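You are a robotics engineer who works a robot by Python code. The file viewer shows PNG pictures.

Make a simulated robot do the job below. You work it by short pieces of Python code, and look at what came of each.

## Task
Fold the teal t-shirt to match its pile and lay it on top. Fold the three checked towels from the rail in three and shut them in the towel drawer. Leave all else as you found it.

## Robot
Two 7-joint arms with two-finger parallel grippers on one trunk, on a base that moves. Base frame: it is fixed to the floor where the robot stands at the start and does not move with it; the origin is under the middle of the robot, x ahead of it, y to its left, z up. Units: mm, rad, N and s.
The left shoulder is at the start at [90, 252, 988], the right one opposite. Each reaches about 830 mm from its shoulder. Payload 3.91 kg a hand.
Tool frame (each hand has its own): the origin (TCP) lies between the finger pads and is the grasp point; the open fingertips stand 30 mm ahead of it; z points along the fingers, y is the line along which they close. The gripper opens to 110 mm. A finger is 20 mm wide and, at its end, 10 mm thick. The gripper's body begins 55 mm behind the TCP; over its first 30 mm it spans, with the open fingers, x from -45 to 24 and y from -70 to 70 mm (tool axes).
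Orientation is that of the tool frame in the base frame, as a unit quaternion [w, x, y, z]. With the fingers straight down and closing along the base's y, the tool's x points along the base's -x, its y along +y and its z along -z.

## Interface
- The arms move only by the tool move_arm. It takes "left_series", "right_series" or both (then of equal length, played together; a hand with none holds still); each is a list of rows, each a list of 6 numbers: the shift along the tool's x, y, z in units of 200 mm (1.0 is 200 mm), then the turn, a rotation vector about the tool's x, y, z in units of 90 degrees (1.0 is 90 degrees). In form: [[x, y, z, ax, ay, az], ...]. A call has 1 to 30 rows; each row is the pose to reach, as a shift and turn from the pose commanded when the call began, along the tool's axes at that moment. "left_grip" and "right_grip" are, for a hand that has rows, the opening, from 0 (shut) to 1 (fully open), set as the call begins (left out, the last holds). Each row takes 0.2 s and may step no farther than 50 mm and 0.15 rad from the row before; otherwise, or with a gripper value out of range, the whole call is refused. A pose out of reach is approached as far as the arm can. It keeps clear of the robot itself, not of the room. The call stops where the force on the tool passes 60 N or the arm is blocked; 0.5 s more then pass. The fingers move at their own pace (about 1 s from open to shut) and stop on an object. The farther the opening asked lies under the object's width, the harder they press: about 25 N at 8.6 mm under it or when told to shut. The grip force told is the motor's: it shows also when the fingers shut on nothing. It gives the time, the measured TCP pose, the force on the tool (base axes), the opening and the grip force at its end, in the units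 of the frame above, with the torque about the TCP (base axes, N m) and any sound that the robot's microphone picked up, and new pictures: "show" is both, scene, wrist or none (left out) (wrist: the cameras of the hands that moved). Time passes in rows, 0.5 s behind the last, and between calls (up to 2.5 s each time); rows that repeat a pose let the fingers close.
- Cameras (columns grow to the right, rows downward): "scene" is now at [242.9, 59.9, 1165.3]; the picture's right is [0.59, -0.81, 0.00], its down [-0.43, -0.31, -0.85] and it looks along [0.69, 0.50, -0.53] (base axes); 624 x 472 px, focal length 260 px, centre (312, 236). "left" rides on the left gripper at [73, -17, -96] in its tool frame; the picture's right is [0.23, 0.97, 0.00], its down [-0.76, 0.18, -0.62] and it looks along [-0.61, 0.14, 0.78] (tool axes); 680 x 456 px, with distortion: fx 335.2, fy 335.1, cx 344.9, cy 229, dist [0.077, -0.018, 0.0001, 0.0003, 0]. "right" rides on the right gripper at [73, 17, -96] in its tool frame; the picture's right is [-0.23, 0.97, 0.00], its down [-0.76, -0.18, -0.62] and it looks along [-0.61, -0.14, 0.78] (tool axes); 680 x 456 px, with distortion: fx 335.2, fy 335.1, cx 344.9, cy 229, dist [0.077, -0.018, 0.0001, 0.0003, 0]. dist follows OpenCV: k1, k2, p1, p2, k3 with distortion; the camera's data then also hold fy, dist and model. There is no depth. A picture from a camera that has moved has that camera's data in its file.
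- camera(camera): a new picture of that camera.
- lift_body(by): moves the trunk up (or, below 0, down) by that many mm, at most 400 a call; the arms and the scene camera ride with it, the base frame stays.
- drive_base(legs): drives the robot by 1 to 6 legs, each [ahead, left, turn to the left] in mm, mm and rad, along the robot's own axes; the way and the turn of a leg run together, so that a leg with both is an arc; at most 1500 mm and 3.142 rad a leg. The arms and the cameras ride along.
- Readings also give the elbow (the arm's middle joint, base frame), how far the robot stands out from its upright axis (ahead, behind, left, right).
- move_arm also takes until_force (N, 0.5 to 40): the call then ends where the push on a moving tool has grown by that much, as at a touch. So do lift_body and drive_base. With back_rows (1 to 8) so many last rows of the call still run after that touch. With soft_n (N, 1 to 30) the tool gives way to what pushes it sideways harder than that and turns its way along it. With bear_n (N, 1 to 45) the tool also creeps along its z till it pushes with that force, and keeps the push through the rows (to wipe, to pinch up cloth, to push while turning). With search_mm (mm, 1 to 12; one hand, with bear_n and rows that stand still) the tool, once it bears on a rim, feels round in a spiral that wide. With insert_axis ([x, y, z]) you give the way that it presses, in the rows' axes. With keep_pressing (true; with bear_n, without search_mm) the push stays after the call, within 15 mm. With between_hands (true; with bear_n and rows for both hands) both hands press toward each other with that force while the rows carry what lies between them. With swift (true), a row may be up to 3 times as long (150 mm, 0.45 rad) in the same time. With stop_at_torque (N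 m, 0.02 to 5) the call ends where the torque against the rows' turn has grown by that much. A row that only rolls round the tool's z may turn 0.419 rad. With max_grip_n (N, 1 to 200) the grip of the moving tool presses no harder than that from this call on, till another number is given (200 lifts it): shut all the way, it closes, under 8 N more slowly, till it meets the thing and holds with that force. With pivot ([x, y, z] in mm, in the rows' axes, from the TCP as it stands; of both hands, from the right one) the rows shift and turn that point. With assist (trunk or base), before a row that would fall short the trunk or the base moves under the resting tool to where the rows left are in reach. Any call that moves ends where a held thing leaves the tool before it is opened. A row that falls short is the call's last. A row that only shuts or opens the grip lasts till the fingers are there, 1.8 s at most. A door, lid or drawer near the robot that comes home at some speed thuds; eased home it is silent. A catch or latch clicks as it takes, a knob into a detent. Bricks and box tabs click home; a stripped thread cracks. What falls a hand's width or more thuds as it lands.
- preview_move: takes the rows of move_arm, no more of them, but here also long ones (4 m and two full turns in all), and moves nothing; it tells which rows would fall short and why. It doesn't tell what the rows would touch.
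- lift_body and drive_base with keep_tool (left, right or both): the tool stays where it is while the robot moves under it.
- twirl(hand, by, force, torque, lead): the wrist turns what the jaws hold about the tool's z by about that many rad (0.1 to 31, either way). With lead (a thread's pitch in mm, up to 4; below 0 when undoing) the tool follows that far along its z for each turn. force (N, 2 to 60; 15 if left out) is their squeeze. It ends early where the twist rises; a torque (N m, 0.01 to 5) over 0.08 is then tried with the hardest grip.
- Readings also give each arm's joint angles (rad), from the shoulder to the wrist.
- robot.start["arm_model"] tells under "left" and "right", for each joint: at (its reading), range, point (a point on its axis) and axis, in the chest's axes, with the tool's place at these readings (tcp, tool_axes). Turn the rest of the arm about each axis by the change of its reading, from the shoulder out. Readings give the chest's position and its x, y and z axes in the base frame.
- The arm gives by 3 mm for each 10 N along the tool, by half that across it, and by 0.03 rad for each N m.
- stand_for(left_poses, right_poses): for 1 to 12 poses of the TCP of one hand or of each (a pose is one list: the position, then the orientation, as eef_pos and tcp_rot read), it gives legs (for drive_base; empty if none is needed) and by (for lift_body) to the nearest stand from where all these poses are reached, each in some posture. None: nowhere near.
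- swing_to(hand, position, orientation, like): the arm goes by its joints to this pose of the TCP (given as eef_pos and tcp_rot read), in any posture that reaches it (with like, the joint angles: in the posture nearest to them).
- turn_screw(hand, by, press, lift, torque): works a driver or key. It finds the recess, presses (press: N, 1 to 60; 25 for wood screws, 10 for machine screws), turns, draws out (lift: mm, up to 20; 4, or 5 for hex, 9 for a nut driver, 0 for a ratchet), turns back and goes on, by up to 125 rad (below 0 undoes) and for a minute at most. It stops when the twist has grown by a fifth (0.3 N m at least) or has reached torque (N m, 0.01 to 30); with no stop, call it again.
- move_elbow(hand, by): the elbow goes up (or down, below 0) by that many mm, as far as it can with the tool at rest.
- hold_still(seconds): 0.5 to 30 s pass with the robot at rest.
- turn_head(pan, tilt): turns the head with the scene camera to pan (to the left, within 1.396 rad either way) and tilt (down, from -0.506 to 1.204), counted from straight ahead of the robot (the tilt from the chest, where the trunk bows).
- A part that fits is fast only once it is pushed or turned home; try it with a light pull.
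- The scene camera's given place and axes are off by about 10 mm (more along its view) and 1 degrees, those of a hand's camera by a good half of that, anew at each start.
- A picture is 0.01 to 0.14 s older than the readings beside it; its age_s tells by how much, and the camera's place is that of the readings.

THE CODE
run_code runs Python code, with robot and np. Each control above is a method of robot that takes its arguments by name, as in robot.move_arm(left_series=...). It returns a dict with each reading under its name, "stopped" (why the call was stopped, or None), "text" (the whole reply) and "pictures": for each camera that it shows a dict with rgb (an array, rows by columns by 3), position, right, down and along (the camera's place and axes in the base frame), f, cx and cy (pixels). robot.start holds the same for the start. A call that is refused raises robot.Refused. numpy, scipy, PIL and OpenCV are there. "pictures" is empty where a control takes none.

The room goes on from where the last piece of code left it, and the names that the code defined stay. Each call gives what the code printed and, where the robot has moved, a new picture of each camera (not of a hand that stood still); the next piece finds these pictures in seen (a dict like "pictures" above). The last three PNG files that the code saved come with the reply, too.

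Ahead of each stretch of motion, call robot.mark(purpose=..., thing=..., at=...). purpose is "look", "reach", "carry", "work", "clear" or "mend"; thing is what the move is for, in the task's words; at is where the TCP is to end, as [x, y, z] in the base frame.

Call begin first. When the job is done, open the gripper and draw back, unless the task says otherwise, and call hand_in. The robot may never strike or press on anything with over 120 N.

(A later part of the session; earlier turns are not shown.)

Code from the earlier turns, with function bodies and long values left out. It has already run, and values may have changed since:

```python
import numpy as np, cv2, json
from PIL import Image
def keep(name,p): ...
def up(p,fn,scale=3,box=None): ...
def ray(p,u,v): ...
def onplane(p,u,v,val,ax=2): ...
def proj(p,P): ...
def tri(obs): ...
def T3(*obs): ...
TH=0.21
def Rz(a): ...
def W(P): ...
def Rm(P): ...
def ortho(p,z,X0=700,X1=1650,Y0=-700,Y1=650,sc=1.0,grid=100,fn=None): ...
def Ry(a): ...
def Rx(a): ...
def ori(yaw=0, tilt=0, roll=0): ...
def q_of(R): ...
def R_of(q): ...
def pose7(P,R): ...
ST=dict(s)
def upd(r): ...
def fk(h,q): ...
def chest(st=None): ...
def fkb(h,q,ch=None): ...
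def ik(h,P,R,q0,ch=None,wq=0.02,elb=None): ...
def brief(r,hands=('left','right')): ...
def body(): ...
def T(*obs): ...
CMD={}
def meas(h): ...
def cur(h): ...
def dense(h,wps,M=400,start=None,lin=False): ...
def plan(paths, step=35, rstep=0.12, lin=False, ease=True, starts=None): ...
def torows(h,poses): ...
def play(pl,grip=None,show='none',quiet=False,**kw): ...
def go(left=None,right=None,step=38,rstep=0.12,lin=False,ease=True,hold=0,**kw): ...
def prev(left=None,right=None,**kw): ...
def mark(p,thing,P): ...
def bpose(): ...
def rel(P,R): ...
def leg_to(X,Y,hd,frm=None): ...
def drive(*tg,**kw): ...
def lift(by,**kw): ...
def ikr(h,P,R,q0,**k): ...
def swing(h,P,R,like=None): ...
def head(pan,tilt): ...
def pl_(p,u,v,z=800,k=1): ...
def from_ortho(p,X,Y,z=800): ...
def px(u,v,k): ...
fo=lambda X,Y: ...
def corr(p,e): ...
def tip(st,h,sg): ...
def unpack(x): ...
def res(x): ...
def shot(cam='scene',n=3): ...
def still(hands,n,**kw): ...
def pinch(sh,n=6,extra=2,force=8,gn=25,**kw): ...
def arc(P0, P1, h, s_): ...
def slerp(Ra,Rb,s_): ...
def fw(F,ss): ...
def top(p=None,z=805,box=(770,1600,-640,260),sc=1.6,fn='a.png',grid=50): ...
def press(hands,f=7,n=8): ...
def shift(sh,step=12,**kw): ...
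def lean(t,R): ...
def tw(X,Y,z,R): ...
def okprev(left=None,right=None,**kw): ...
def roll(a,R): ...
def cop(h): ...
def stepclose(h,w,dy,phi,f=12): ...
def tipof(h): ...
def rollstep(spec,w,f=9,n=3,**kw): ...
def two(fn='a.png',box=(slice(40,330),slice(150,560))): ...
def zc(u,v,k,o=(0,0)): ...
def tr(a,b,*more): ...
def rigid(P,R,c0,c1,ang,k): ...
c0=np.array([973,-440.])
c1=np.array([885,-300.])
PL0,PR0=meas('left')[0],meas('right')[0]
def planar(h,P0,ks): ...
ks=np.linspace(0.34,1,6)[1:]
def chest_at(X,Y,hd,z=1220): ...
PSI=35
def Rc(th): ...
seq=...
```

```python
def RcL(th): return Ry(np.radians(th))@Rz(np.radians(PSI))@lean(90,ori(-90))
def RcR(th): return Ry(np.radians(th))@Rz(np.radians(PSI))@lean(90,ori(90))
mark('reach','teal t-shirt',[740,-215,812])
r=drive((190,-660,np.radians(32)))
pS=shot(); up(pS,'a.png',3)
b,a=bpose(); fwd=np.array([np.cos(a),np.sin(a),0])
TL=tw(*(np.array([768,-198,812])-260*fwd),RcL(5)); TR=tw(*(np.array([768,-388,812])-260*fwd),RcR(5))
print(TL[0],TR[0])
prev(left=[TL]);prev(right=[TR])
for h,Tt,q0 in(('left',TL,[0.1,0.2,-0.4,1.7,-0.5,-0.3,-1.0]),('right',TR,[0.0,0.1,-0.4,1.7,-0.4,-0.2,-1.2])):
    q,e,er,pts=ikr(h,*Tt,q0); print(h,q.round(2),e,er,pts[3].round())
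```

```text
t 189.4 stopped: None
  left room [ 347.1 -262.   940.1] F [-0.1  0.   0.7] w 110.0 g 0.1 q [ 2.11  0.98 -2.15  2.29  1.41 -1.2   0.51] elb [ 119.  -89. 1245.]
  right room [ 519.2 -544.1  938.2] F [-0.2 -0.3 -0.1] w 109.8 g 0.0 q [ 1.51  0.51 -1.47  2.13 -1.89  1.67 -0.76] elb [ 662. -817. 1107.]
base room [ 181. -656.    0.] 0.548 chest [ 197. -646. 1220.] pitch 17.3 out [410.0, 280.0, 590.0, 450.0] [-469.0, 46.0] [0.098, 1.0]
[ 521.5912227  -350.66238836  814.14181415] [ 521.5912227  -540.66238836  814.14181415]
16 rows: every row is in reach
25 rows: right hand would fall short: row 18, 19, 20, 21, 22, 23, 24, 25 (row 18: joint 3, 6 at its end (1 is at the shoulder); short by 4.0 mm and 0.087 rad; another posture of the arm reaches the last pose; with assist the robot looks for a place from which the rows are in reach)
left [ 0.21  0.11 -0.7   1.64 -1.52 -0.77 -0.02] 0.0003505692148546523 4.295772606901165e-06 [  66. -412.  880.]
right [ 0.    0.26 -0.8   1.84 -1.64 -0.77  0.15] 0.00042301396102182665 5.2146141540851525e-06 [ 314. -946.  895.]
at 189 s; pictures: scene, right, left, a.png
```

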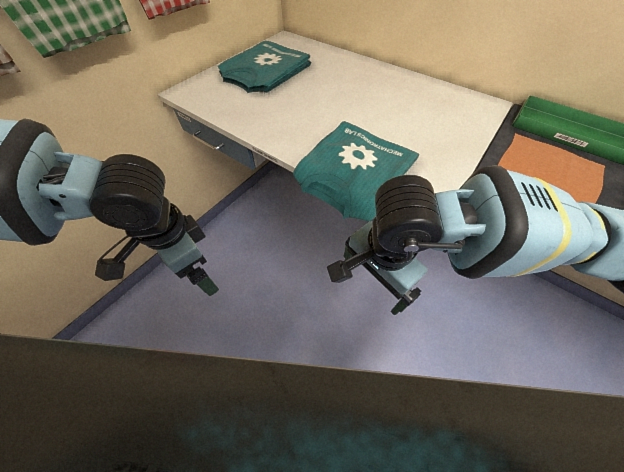

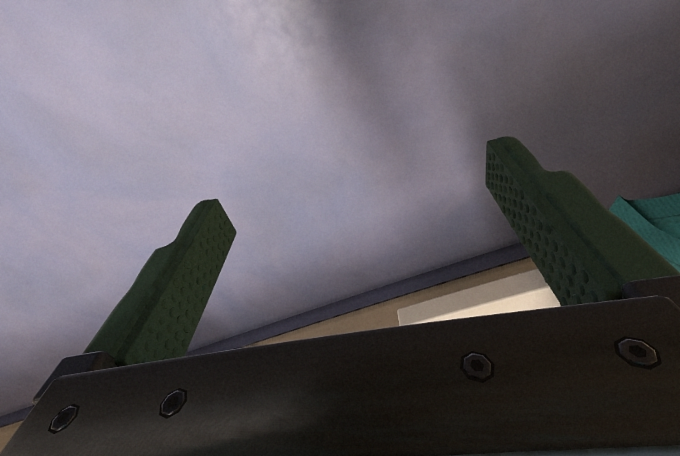

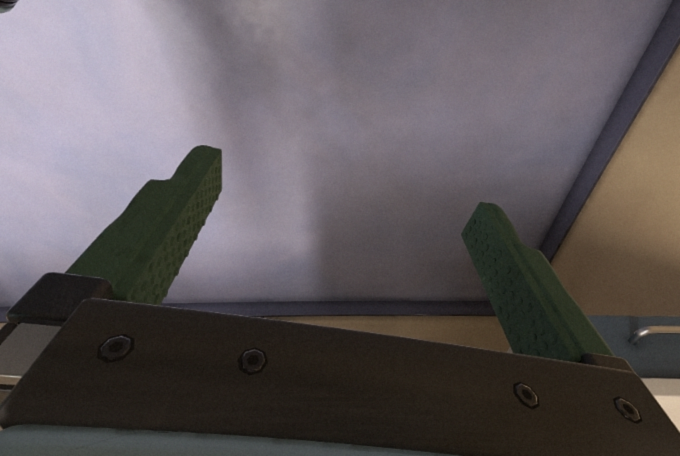

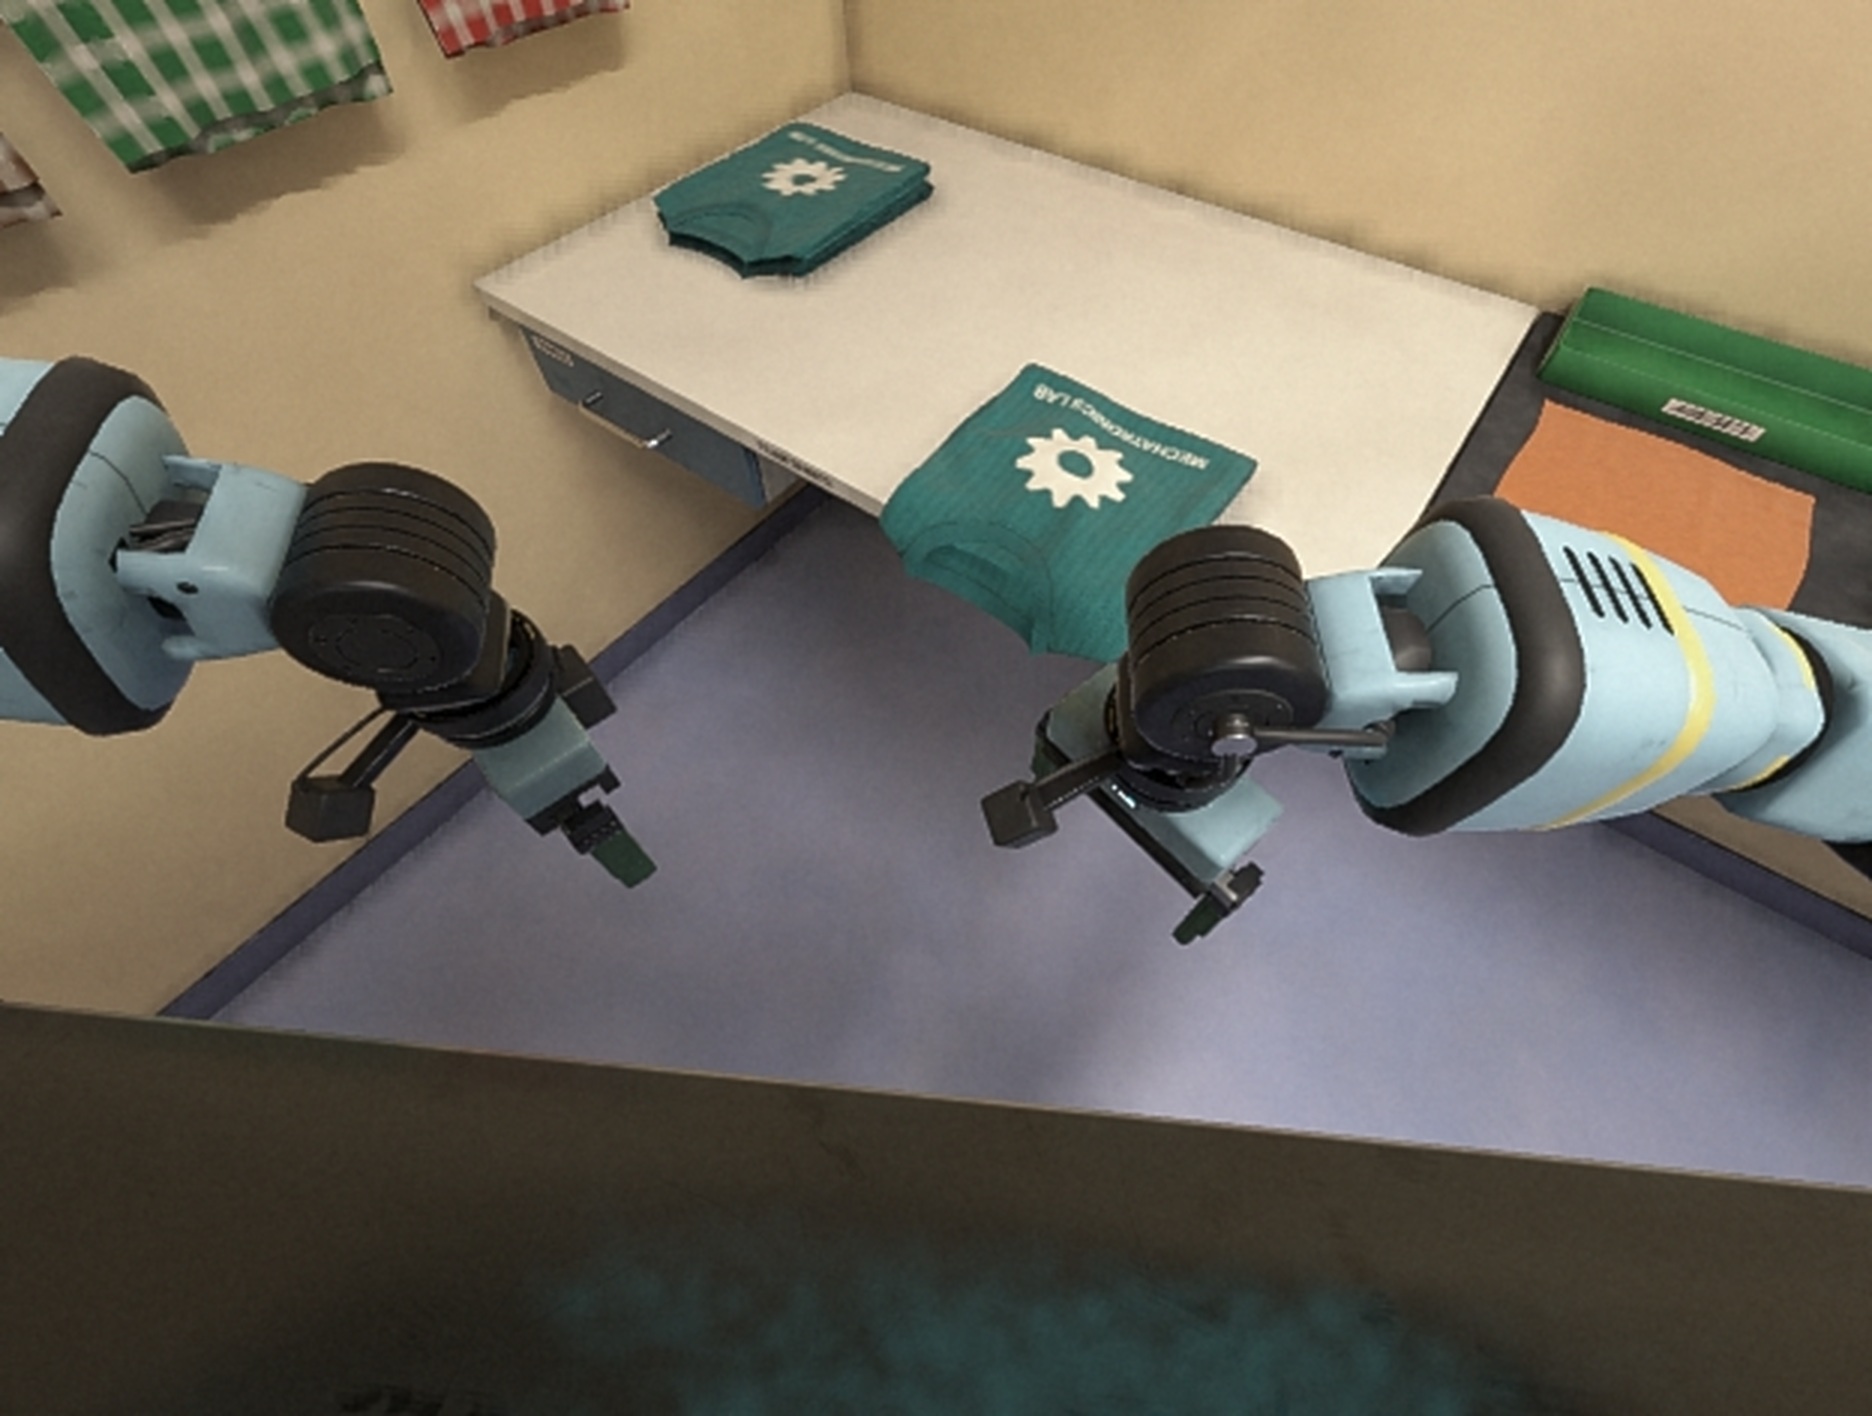

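```python
TL=tw(*(np.array([768,-198,812])-250*fwd),RcL(5)); TR=tw(*(np.array([768,-388,812])-250*fwd),RcR(5))
Q={}
for h,Tt,q0 in(('left',TL,[0.1,0.1,-0.5,1.7,-0.9,-0.6,-0.6]),('right',TR,[0.0,0.1,-0.5,1.7,-1.2,-0.5,-0.4])):
    q,e,er,pts=ikr(h,*Tt,q0); Q[h]=q; print(h,q.round(2),round(e,1),pts[3].round())
    qa=np.array(ST[h+'_joint angles'])
    for a_ in np.linspace(0,1,7):
        p_,R_,pts=fkb(h,qa+(q-qa)*a_); print('  ',Rm(p_).round(),Rm(pts[3]).round(),Rm(pts[5]).round())
```

```text
left [ 0.23  0.1  -0.7   1.62 -1.51 -0.76 -0.02] 0.0 [  74. -409.  880.]
   [ 347. -262.  940.] [ 118.  -91. 1246.] [ 347. -263. 1130.]
   [ 454. -281.  913.] [ 169. -100. 1185.] [ 386. -298. 1090.]
   [ 544. -329.  909.] [ 200. -128. 1107.] [ 414. -341. 1048.]
   [ 600. -368.  919.] [ 203. -175. 1023.] [ 432. -382. 1006.]
   [ 618. -374.  919.] [ 179. -241.  950.] [ 436. -412.  960.]
   [ 594. -357.  885.] [ 133. -321.  899.] [ 421. -433.  901.]
   [ 530. -345.  814.] [  74. -409.  880.] [ 375. -454.  828.]
right [-0.02  0.21 -0.73  1.83 -1.67 -0.7   0.15] 0.0 [ 300. -936.  894.]
   [ 519. -544.  938.] [ 660. -818. 1107.] [ 519. -545. 1128.]
   [ 429. -481.  920.] [ 628. -820. 1038.] [ 508. -539. 1083.]
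   [ 377. -426.  941.] [ 581. -832.  977.] [ 496. -541. 1034.]
   [ 383. -387.  966.] [ 520. -851.  929.] [ 478. -550.  983.]
   [ 435. -383.  958.] [ 451. -877.  898.] [ 454. -570.  930.]
   [ 499. -430.  903.] [ 376. -906.  885.] [ 421. -601.  876.]
   [ 530. -535.  814.] [ 300. -936.  894.] [ 375. -644.  828.]
at 189 s; pictures: none, as the robot has not moved
```

```python
r=swing('left',*TL,Q['left'])
r=swing('right',*TR,Q['right'])
pS=shot(); up(pS,'a.png',3)
```

```text
t 194.4 stopped: None
  left room [ 530.6 -344.9  814.1] F [-0.2  0.1 -0.4] w 110.0 g 0.1 q [ 0.23  0.1  -0.7   1.62 -1.52 -0.76 -0.02] elb [  74. -408.  880.]
t 198.7 stopped: None
  right room [ 530.2 -535.2  813.5] F [1.3 0.8 1.8] w 109.8 g 0.1 q [-0.03  0.2  -0.73  1.83 -1.68 -0.7   0.16] elb [ 299. -935.  895.]
at 199 s; pictures: scene, right, left, a.png
```

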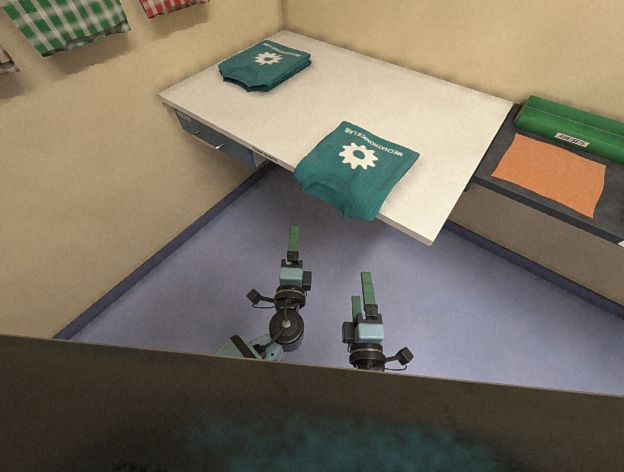

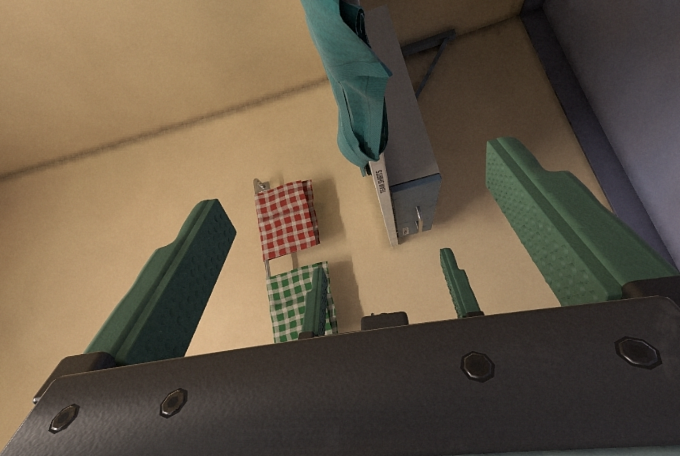

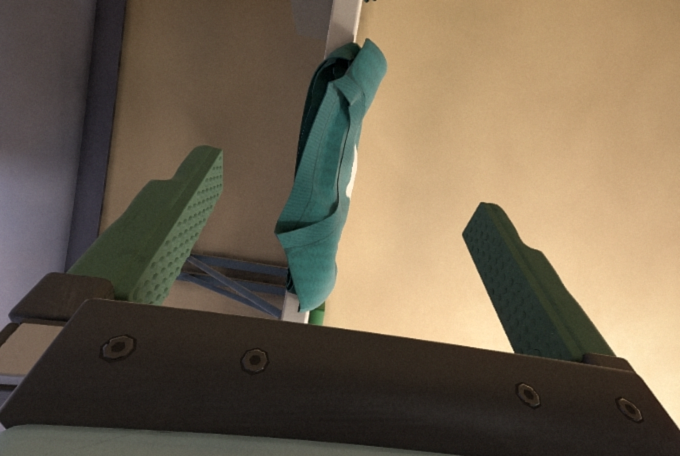

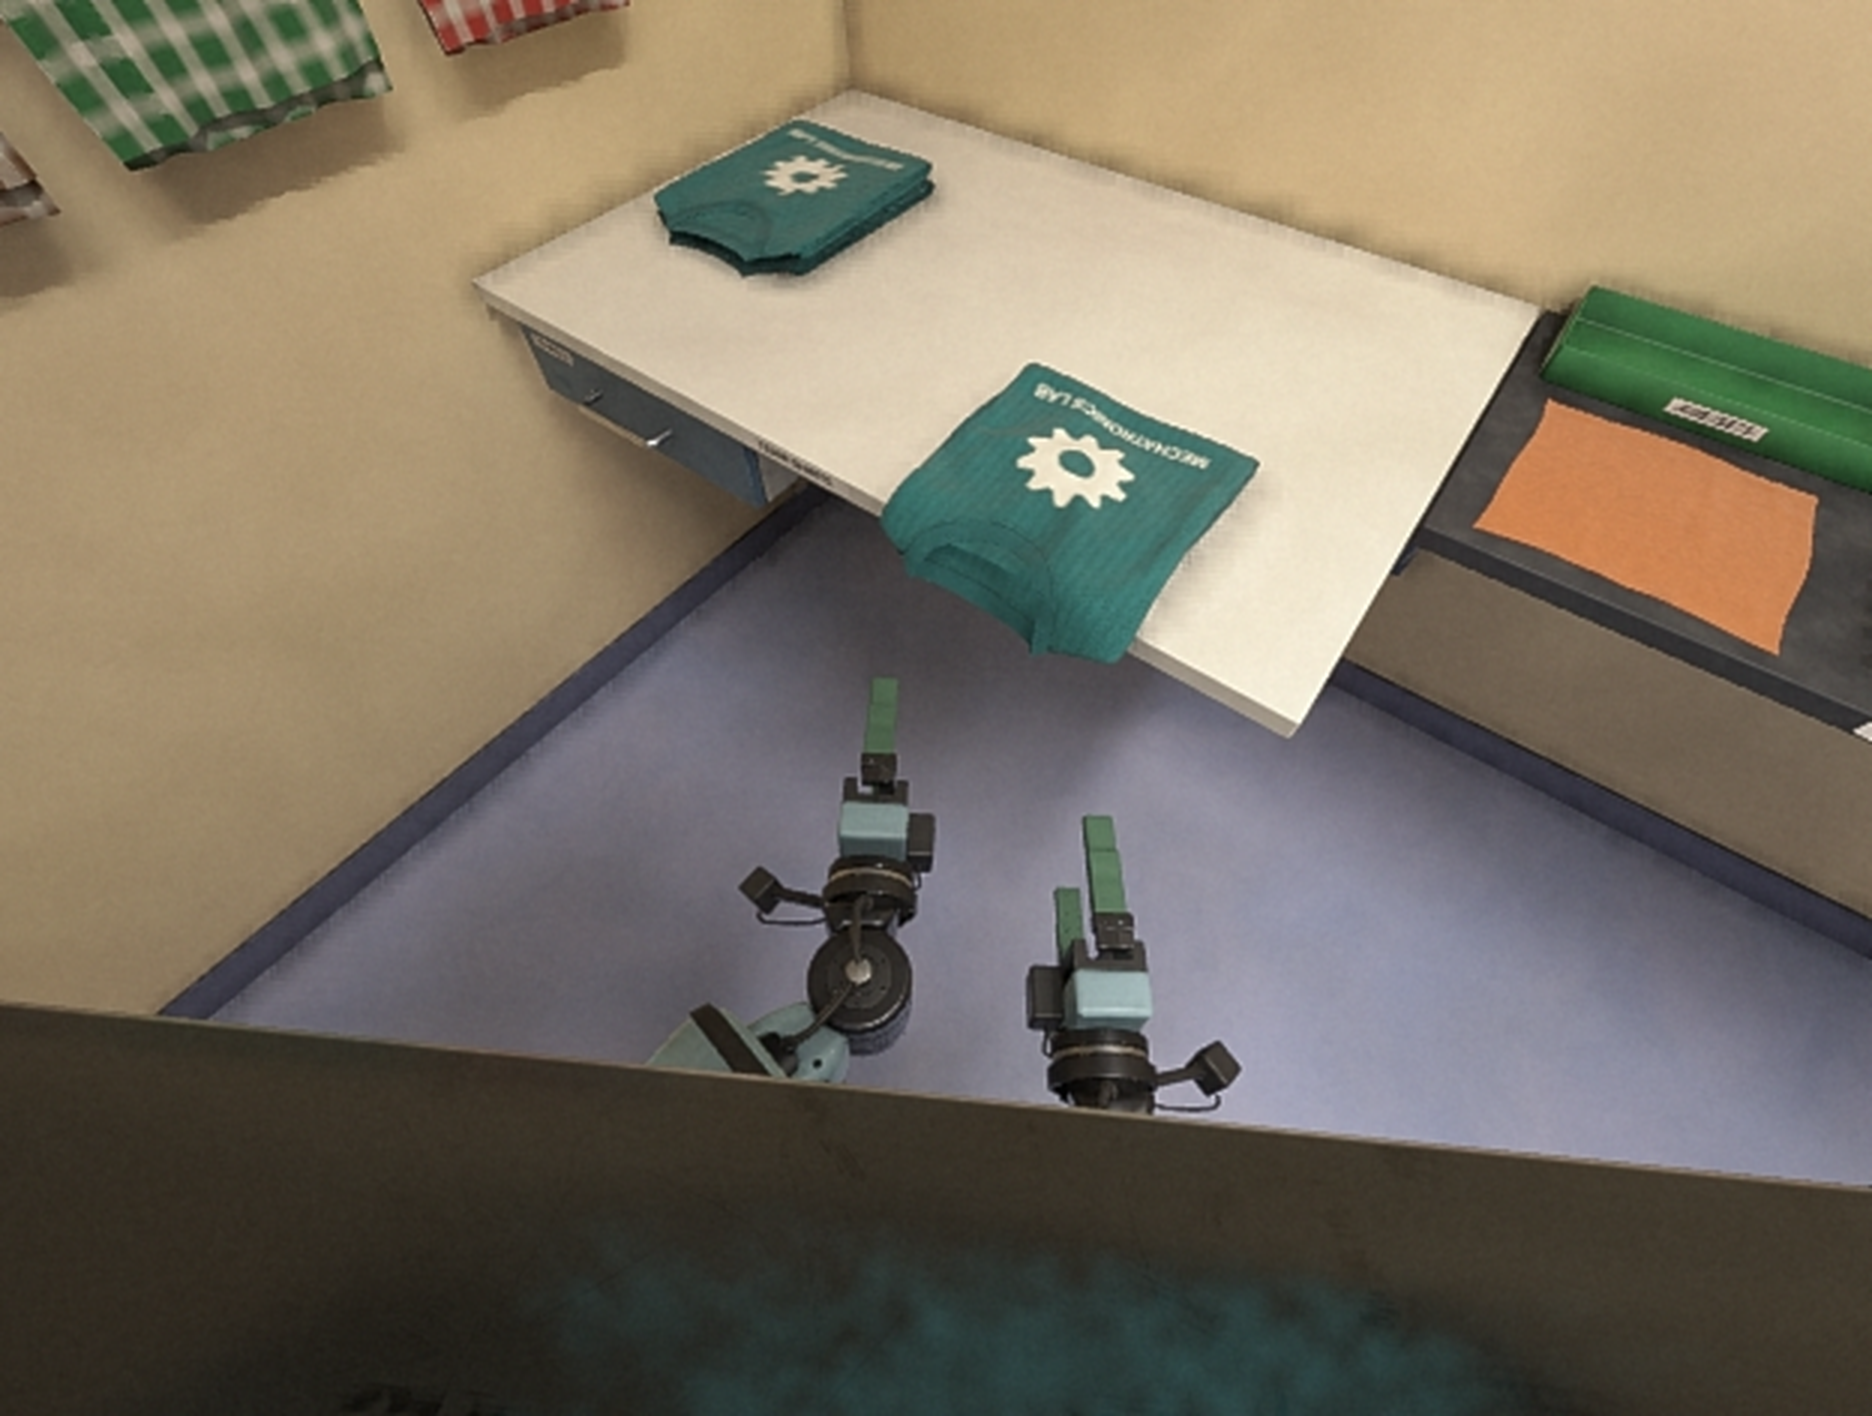

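```python
pL=shot('left');pR=shot('right')
print('corner',pl_(pS,1297,721,803,3),pl_(pS,474,283,803,3))
print('collar R',tr((pS,*zc(1033,654,3)),(pL,275,233),(pR,392,75)))
print('collar L',tr((pS,*zc(908,574,3)),(pL,329,84)))
print('shoulder R',tr((pS,*zc(1113,661,3)),(pL,303,311)))
print('shoulder L',tr((pS,*zc(882,518,3)),(pL,368,39)))
top(pS,box=(650,1150,-620,-50),sc=1.6,fn='b.png',z=812)
b,a=bpose()
r=drive((b[0]+135*np.cos(a),b[1]+135*np.sin(a),a))
two()
```

```text
corner [ 777.9 -597.2  803. ] [777.  562.6 803. ]
collar R (array([ 723.4, -368.2,  764.5]), [6.0, 5.7, 3.9])
collar L (array([ 722.4, -226. ,  789. ]), [7.9, 7.9])
shoulder R (array([ 738.2, -441.9,  801.9]), [3.5, 3.5])
shoulder L (array([ 748.5, -171.4,  815.3]), [5.5, 5.5])
t 200.4 stopped: None
  left room [ 646.3 -273.5  813.9] F [-0.3 -0.3  0. ] w 110.0 g 0.1 q [ 0.23  0.1  -0.7   1.62 -1.52 -0.76 -0.02] elb [ 190. -337.  880.]
  right room [ 646.5 -463.6  813.6] F [0.9 0.8 1.3] w 109.8 g 0.1 q [-0.03  0.2  -0.73  1.83 -1.68 -0.7   0.15] elb [ 414. -864.  895.]
base room [ 298. -586.    0.] 0.551 chest [ 316. -573. 1220.] pitch 17.4 out [500.0, 280.0, 340.0, 370.0] [-469.0, 45.0] [0.098, 1.0]
at 200 s; pictures: scene, right, left, b.png, a.png
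```

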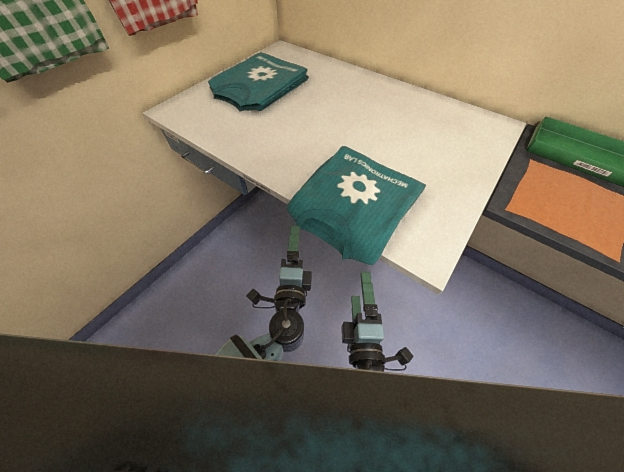

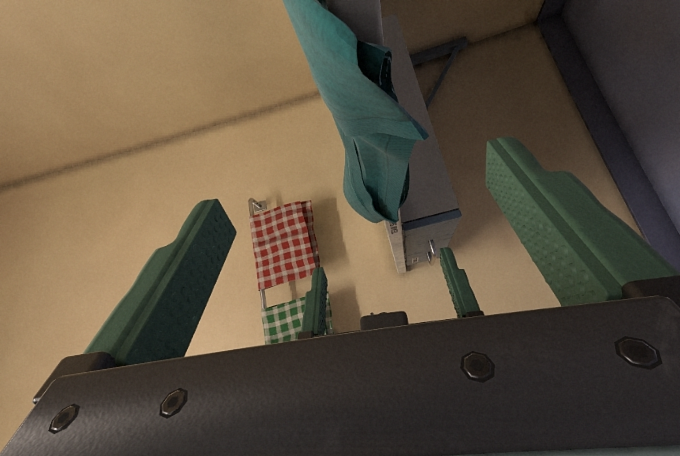

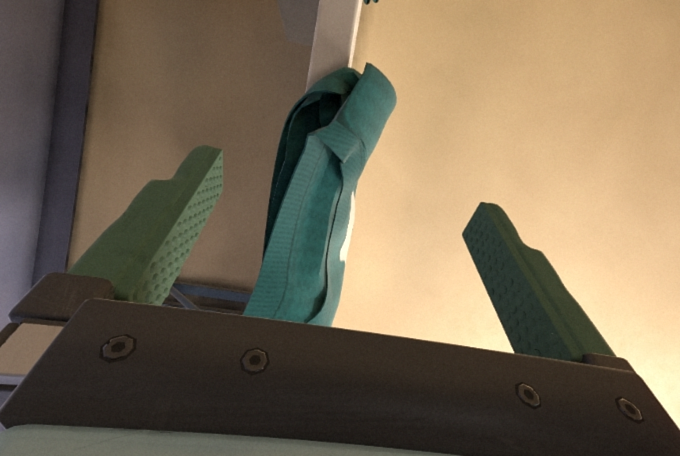

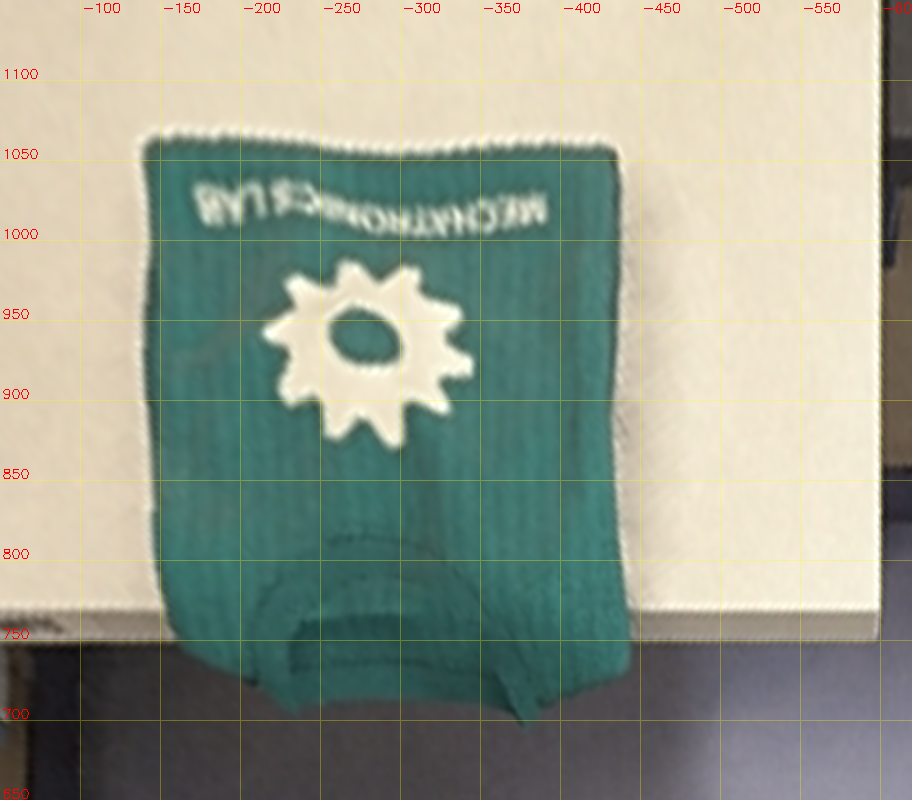

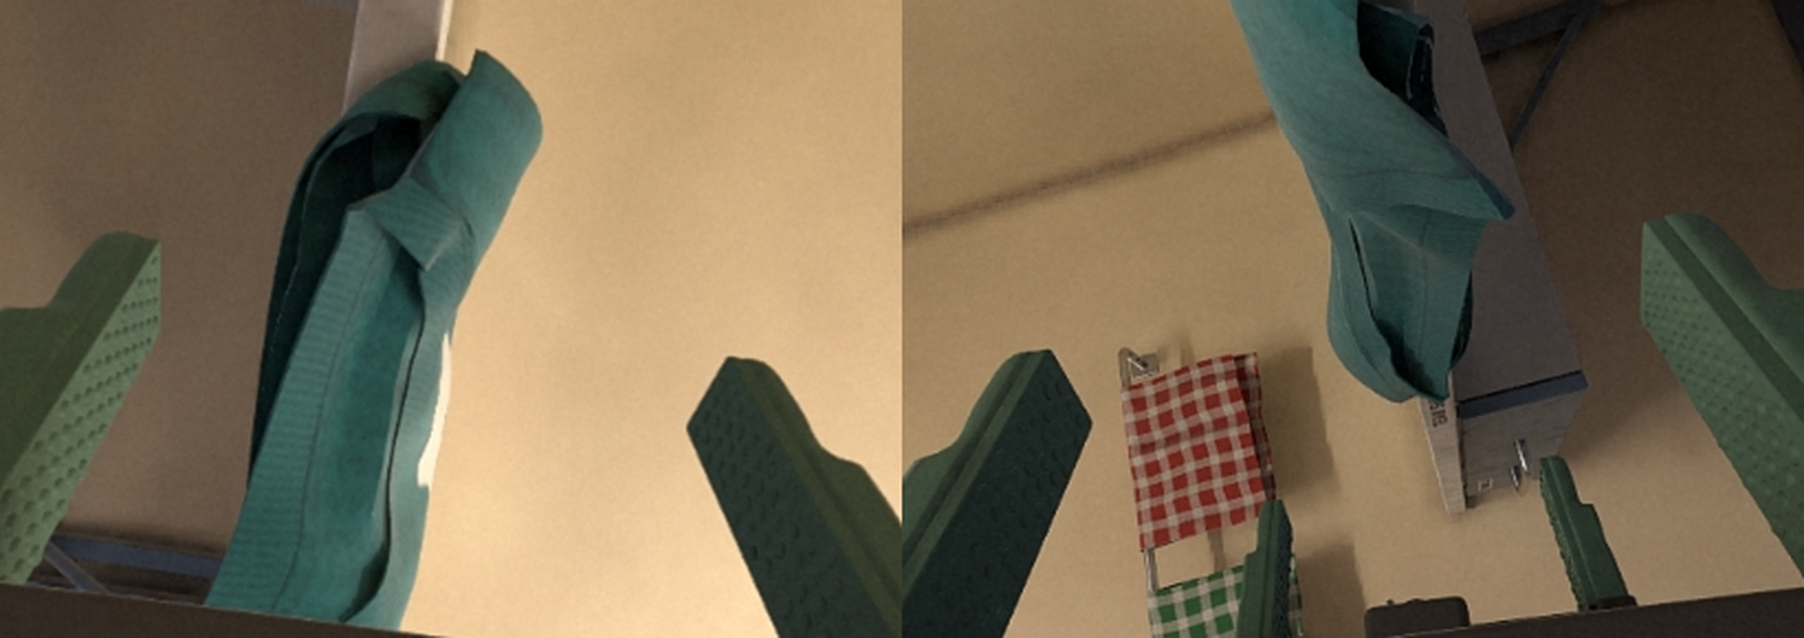

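```python
Lw=[tw(700,-238,799,RcL(5)),tw(745,-208,798,RcL(5))]; Rw=[tw(700,-428,799,RcR(5)),tw(745,-399,798,RcR(5))]
okprev(left=Lw,right=Rw)
r=go(left=Lw,right=Rw,step=22,quiet=True)
r=go(left=[tw(765,-195,805,RcL(5))],right=[tw(765,-386,805,RcR(5))],step=10,until_force=6)
two(box=(slice(0,290),slice(150,560))); up(shot(),'b.png',6,(250,140,450,320))
```

```text
t 204.1 stopped: None
  left room [ 740.1 -213.3  807.3] F [-0.4 -0.  -0.3] w 110.0 g 0.0 q [ 0.52  0.02 -0.64  1.27 -1.49 -0.67  0.08] elb [ 285. -308.  893.]
  right room [ 739.9 -402.8  808.3] F [1.1 0.5 1.5] w 109.8 g 0.1 q [ 0.23  0.1  -0.64  1.6  -1.54 -0.58  0.11] elb [ 471. -792.  880.]
  ! left joints allow a turn about the tool's z of: [3.142, -2.793]
  ! right joints allow a turn about the tool's z of: [2.793, -3.142]
at 204 s; pictures: scene, right, left, a.png, b.png
```

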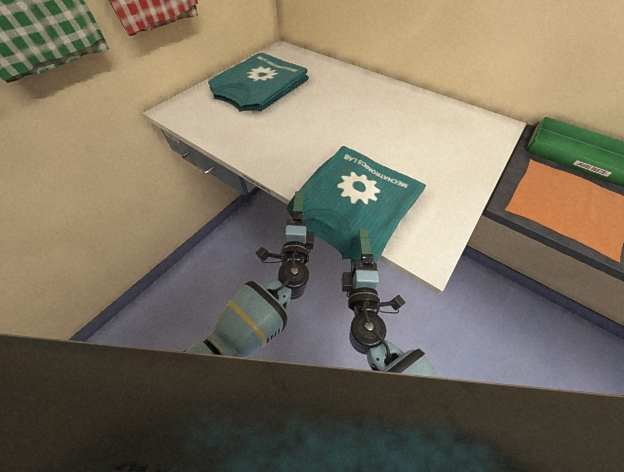

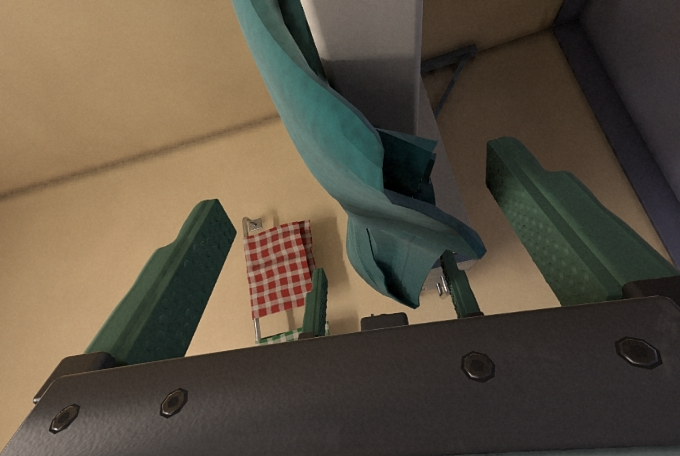

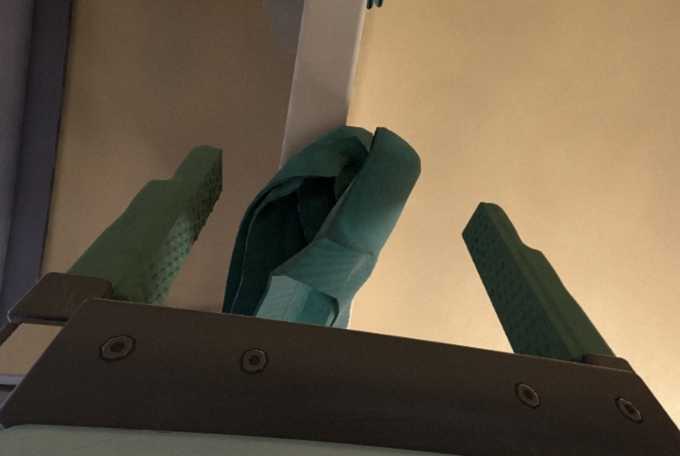

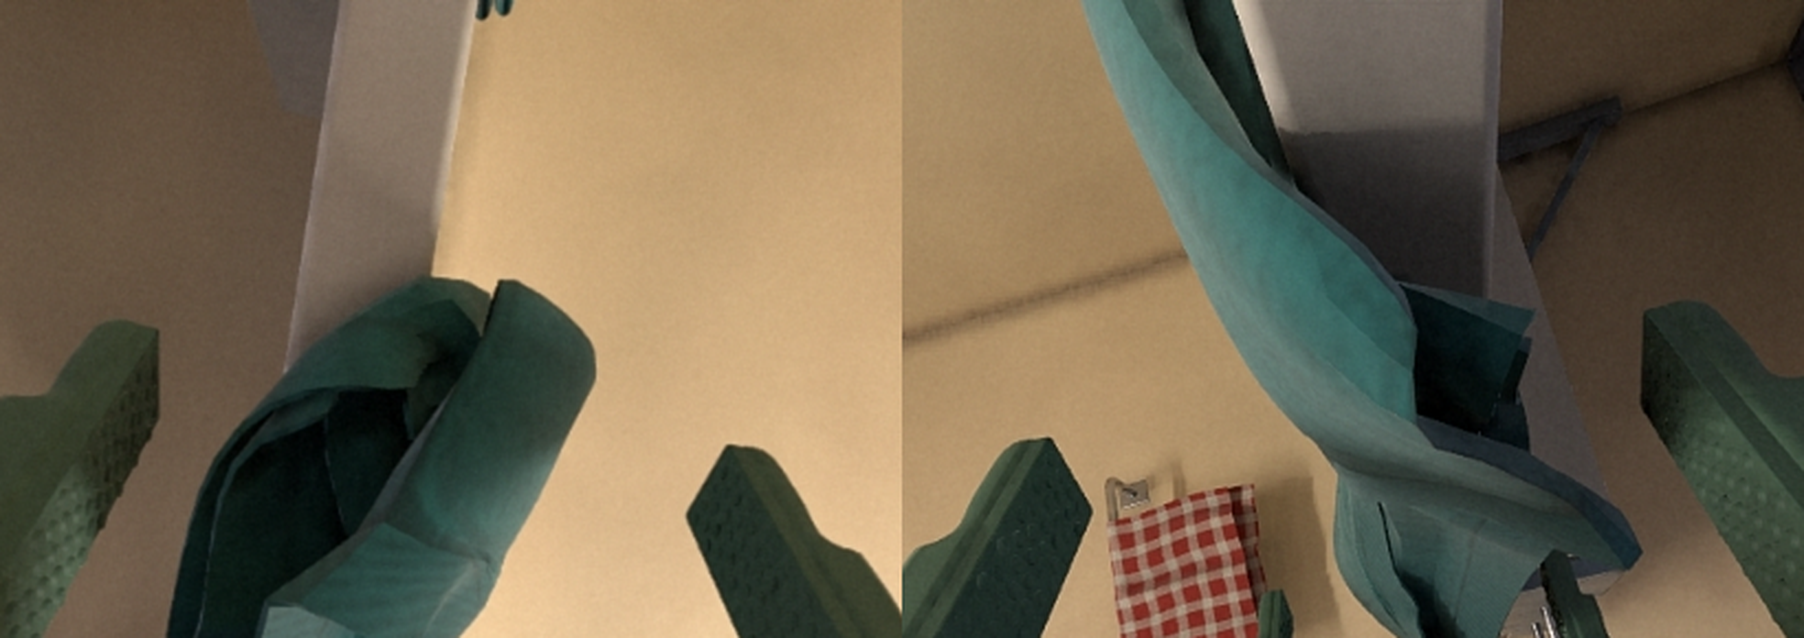

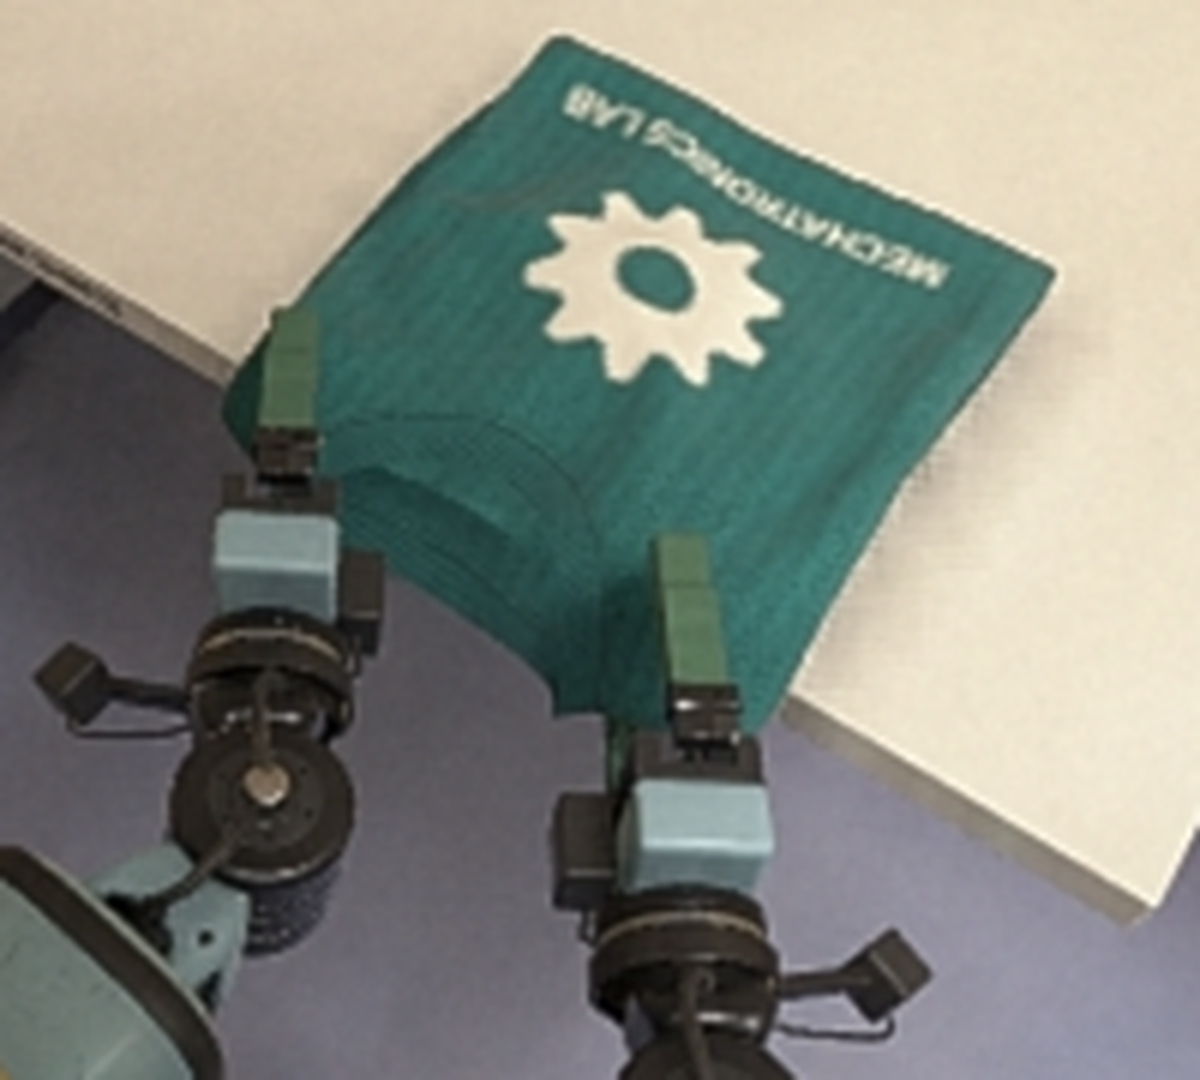

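```python
pL2=shot('left');pR2=shot('right')
def bright(p,box,k,g=1.8):
    a=np.clip(255*(p['rgb']/255.)**(1/g),0,255).astype(np.uint8); im=Image.fromarray(a).crop(box); return np.array(im.resize((im.width*k,im.height*k),Image.LANCZOS))
Image.fromarray(np.hstack([bright(pR,(290,0,450,200),5),bright(pR2,(350,80,510,280),5)])).save('a.png')
Image.fromarray(np.hstack([bright(pL,(250,0,410,200),5),bright(pL2,(210,110,370,310),5)])).save('b.png')
```

```text
at 204 s; pictures: a.png, b.png
```

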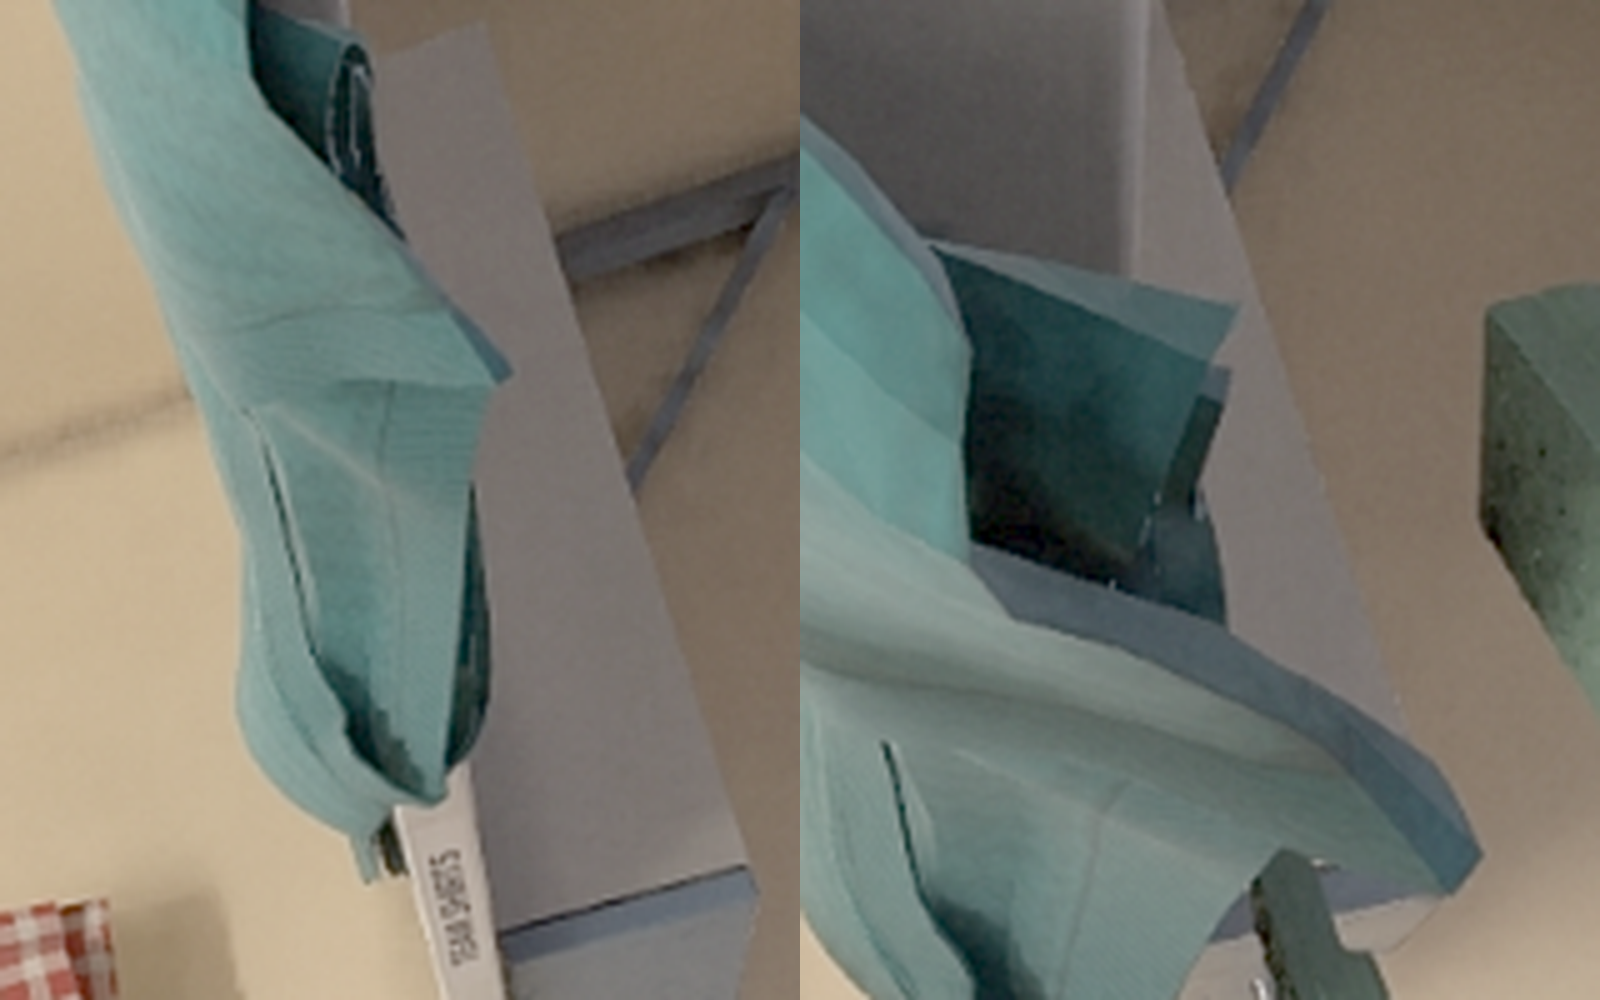

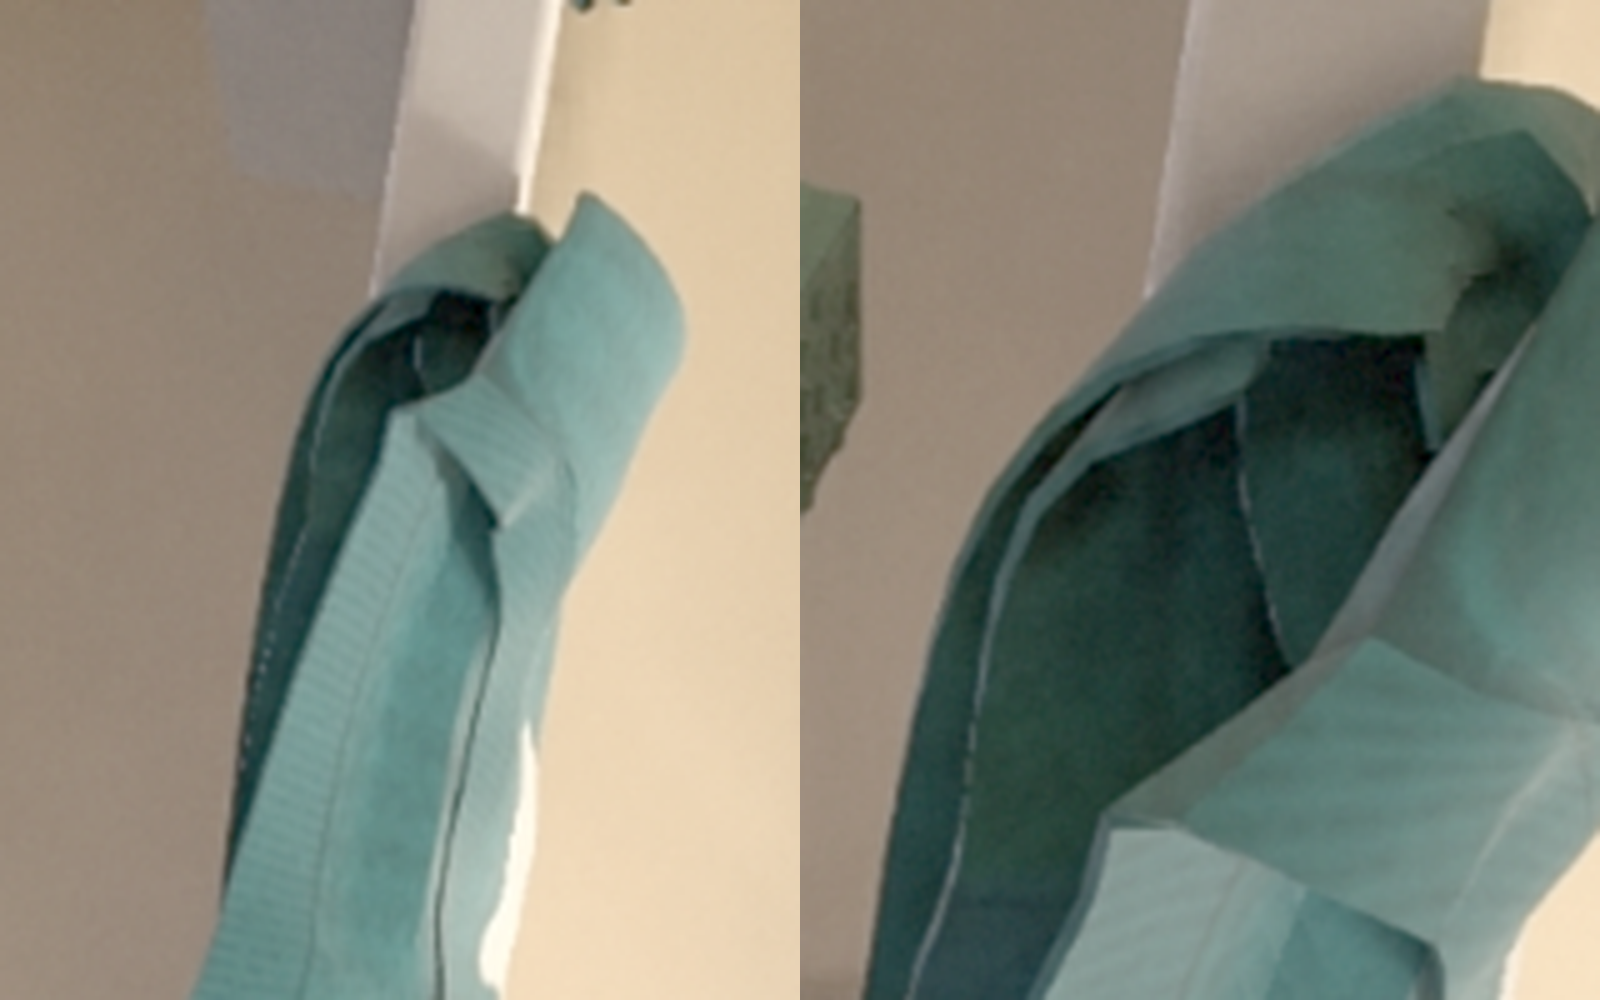

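```python
print('R hem corner',tr((pR,*zc(357,42,5,(290,0))),(pR2,*zc(1238-800,302,5,(350,80)))))
print('R collar pt',tr((pR,*zc(508,378,5,(290,0))),(pR2,*zc(1475-800,865,5,(350,80)))))
print('L hem inner corner',tr((pL,*zc(412,315,5,(250,0))),(pL2,*zc(1265-800,345,5,(210,110)))))
print('L hem junction',tr((pL,*zc(365,320,5,(250,0))),(pL2,*zc(1110-800,385,5,(210,110)))))
print('L collar pt',tr((pL,*zc(392,410,5,(250,0))),(pL2,*zc(1105-800,815,5,(210,110)))))
# table edge: intersect planes of the bottom edge seen from both stands
def plane(p,a,b):
    o,d1=ray(p,*a);_,d2=ray(p,*b); n=np.cross(d1,d2);n/=np.linalg.norm(n); return Rm(n),float(n@o)
def edge(A,B,Y):
    M=np.array([[A[0][0],A[0][2]],[B[0][0],B[0][2]]]); return np.linalg.solve(M,[A[1]-A[0][1]*Y,B[1]-B[0][1]*Y]).round(1)
print('L bottom',edge(plane(pL,zc(413,5,5,(250,0)),zc(370,290,5,(250,0))),plane(pL2,(307,3),zc(1145-800,290,5,(210,110))),-150))
for X in (775,781): print(X,[Rm(o+d*(X-Rm(o)[0])/Rm(d)[0]).round(1) for o,d in (ray(pL2,281,160),ray(pL2,348,120),ray(pR2,421,100),ray(pR2,300,10))])
```

```text
R hem corner (array([ 750.7, -418.1,  778. ]), [0.8, 0.8])
R collar pt (array([ 723.6, -362.6,  762.8]), [0.5, 0.5])
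L hem inner corner (array([ 762.2, -199.8,  785.5]), [2.4, 2.4])
L hem junction (array([ 755.3, -205.6,  776.1]), [1.3, 1.3])
L collar pt (array([ 723.4, -231.8,  786.3]), [1.0, 1.0])
L bottom [821.  768.1]
775 [array([ 775., -193.,  776.]), array([ 775. , -170.1,  801.9]), array([ 775. , -404.6,  775.2]), array([ 775. , -451.5,  804.4])]
781 [array([ 781. , -192.4,  775. ]), array([ 781. , -168.5,  801.9]), array([ 781. , -396. ,  773.5]), array([ 781. , -446.7,  804.9])]
at 204 s; pictures: none, as the robot has not moved
```

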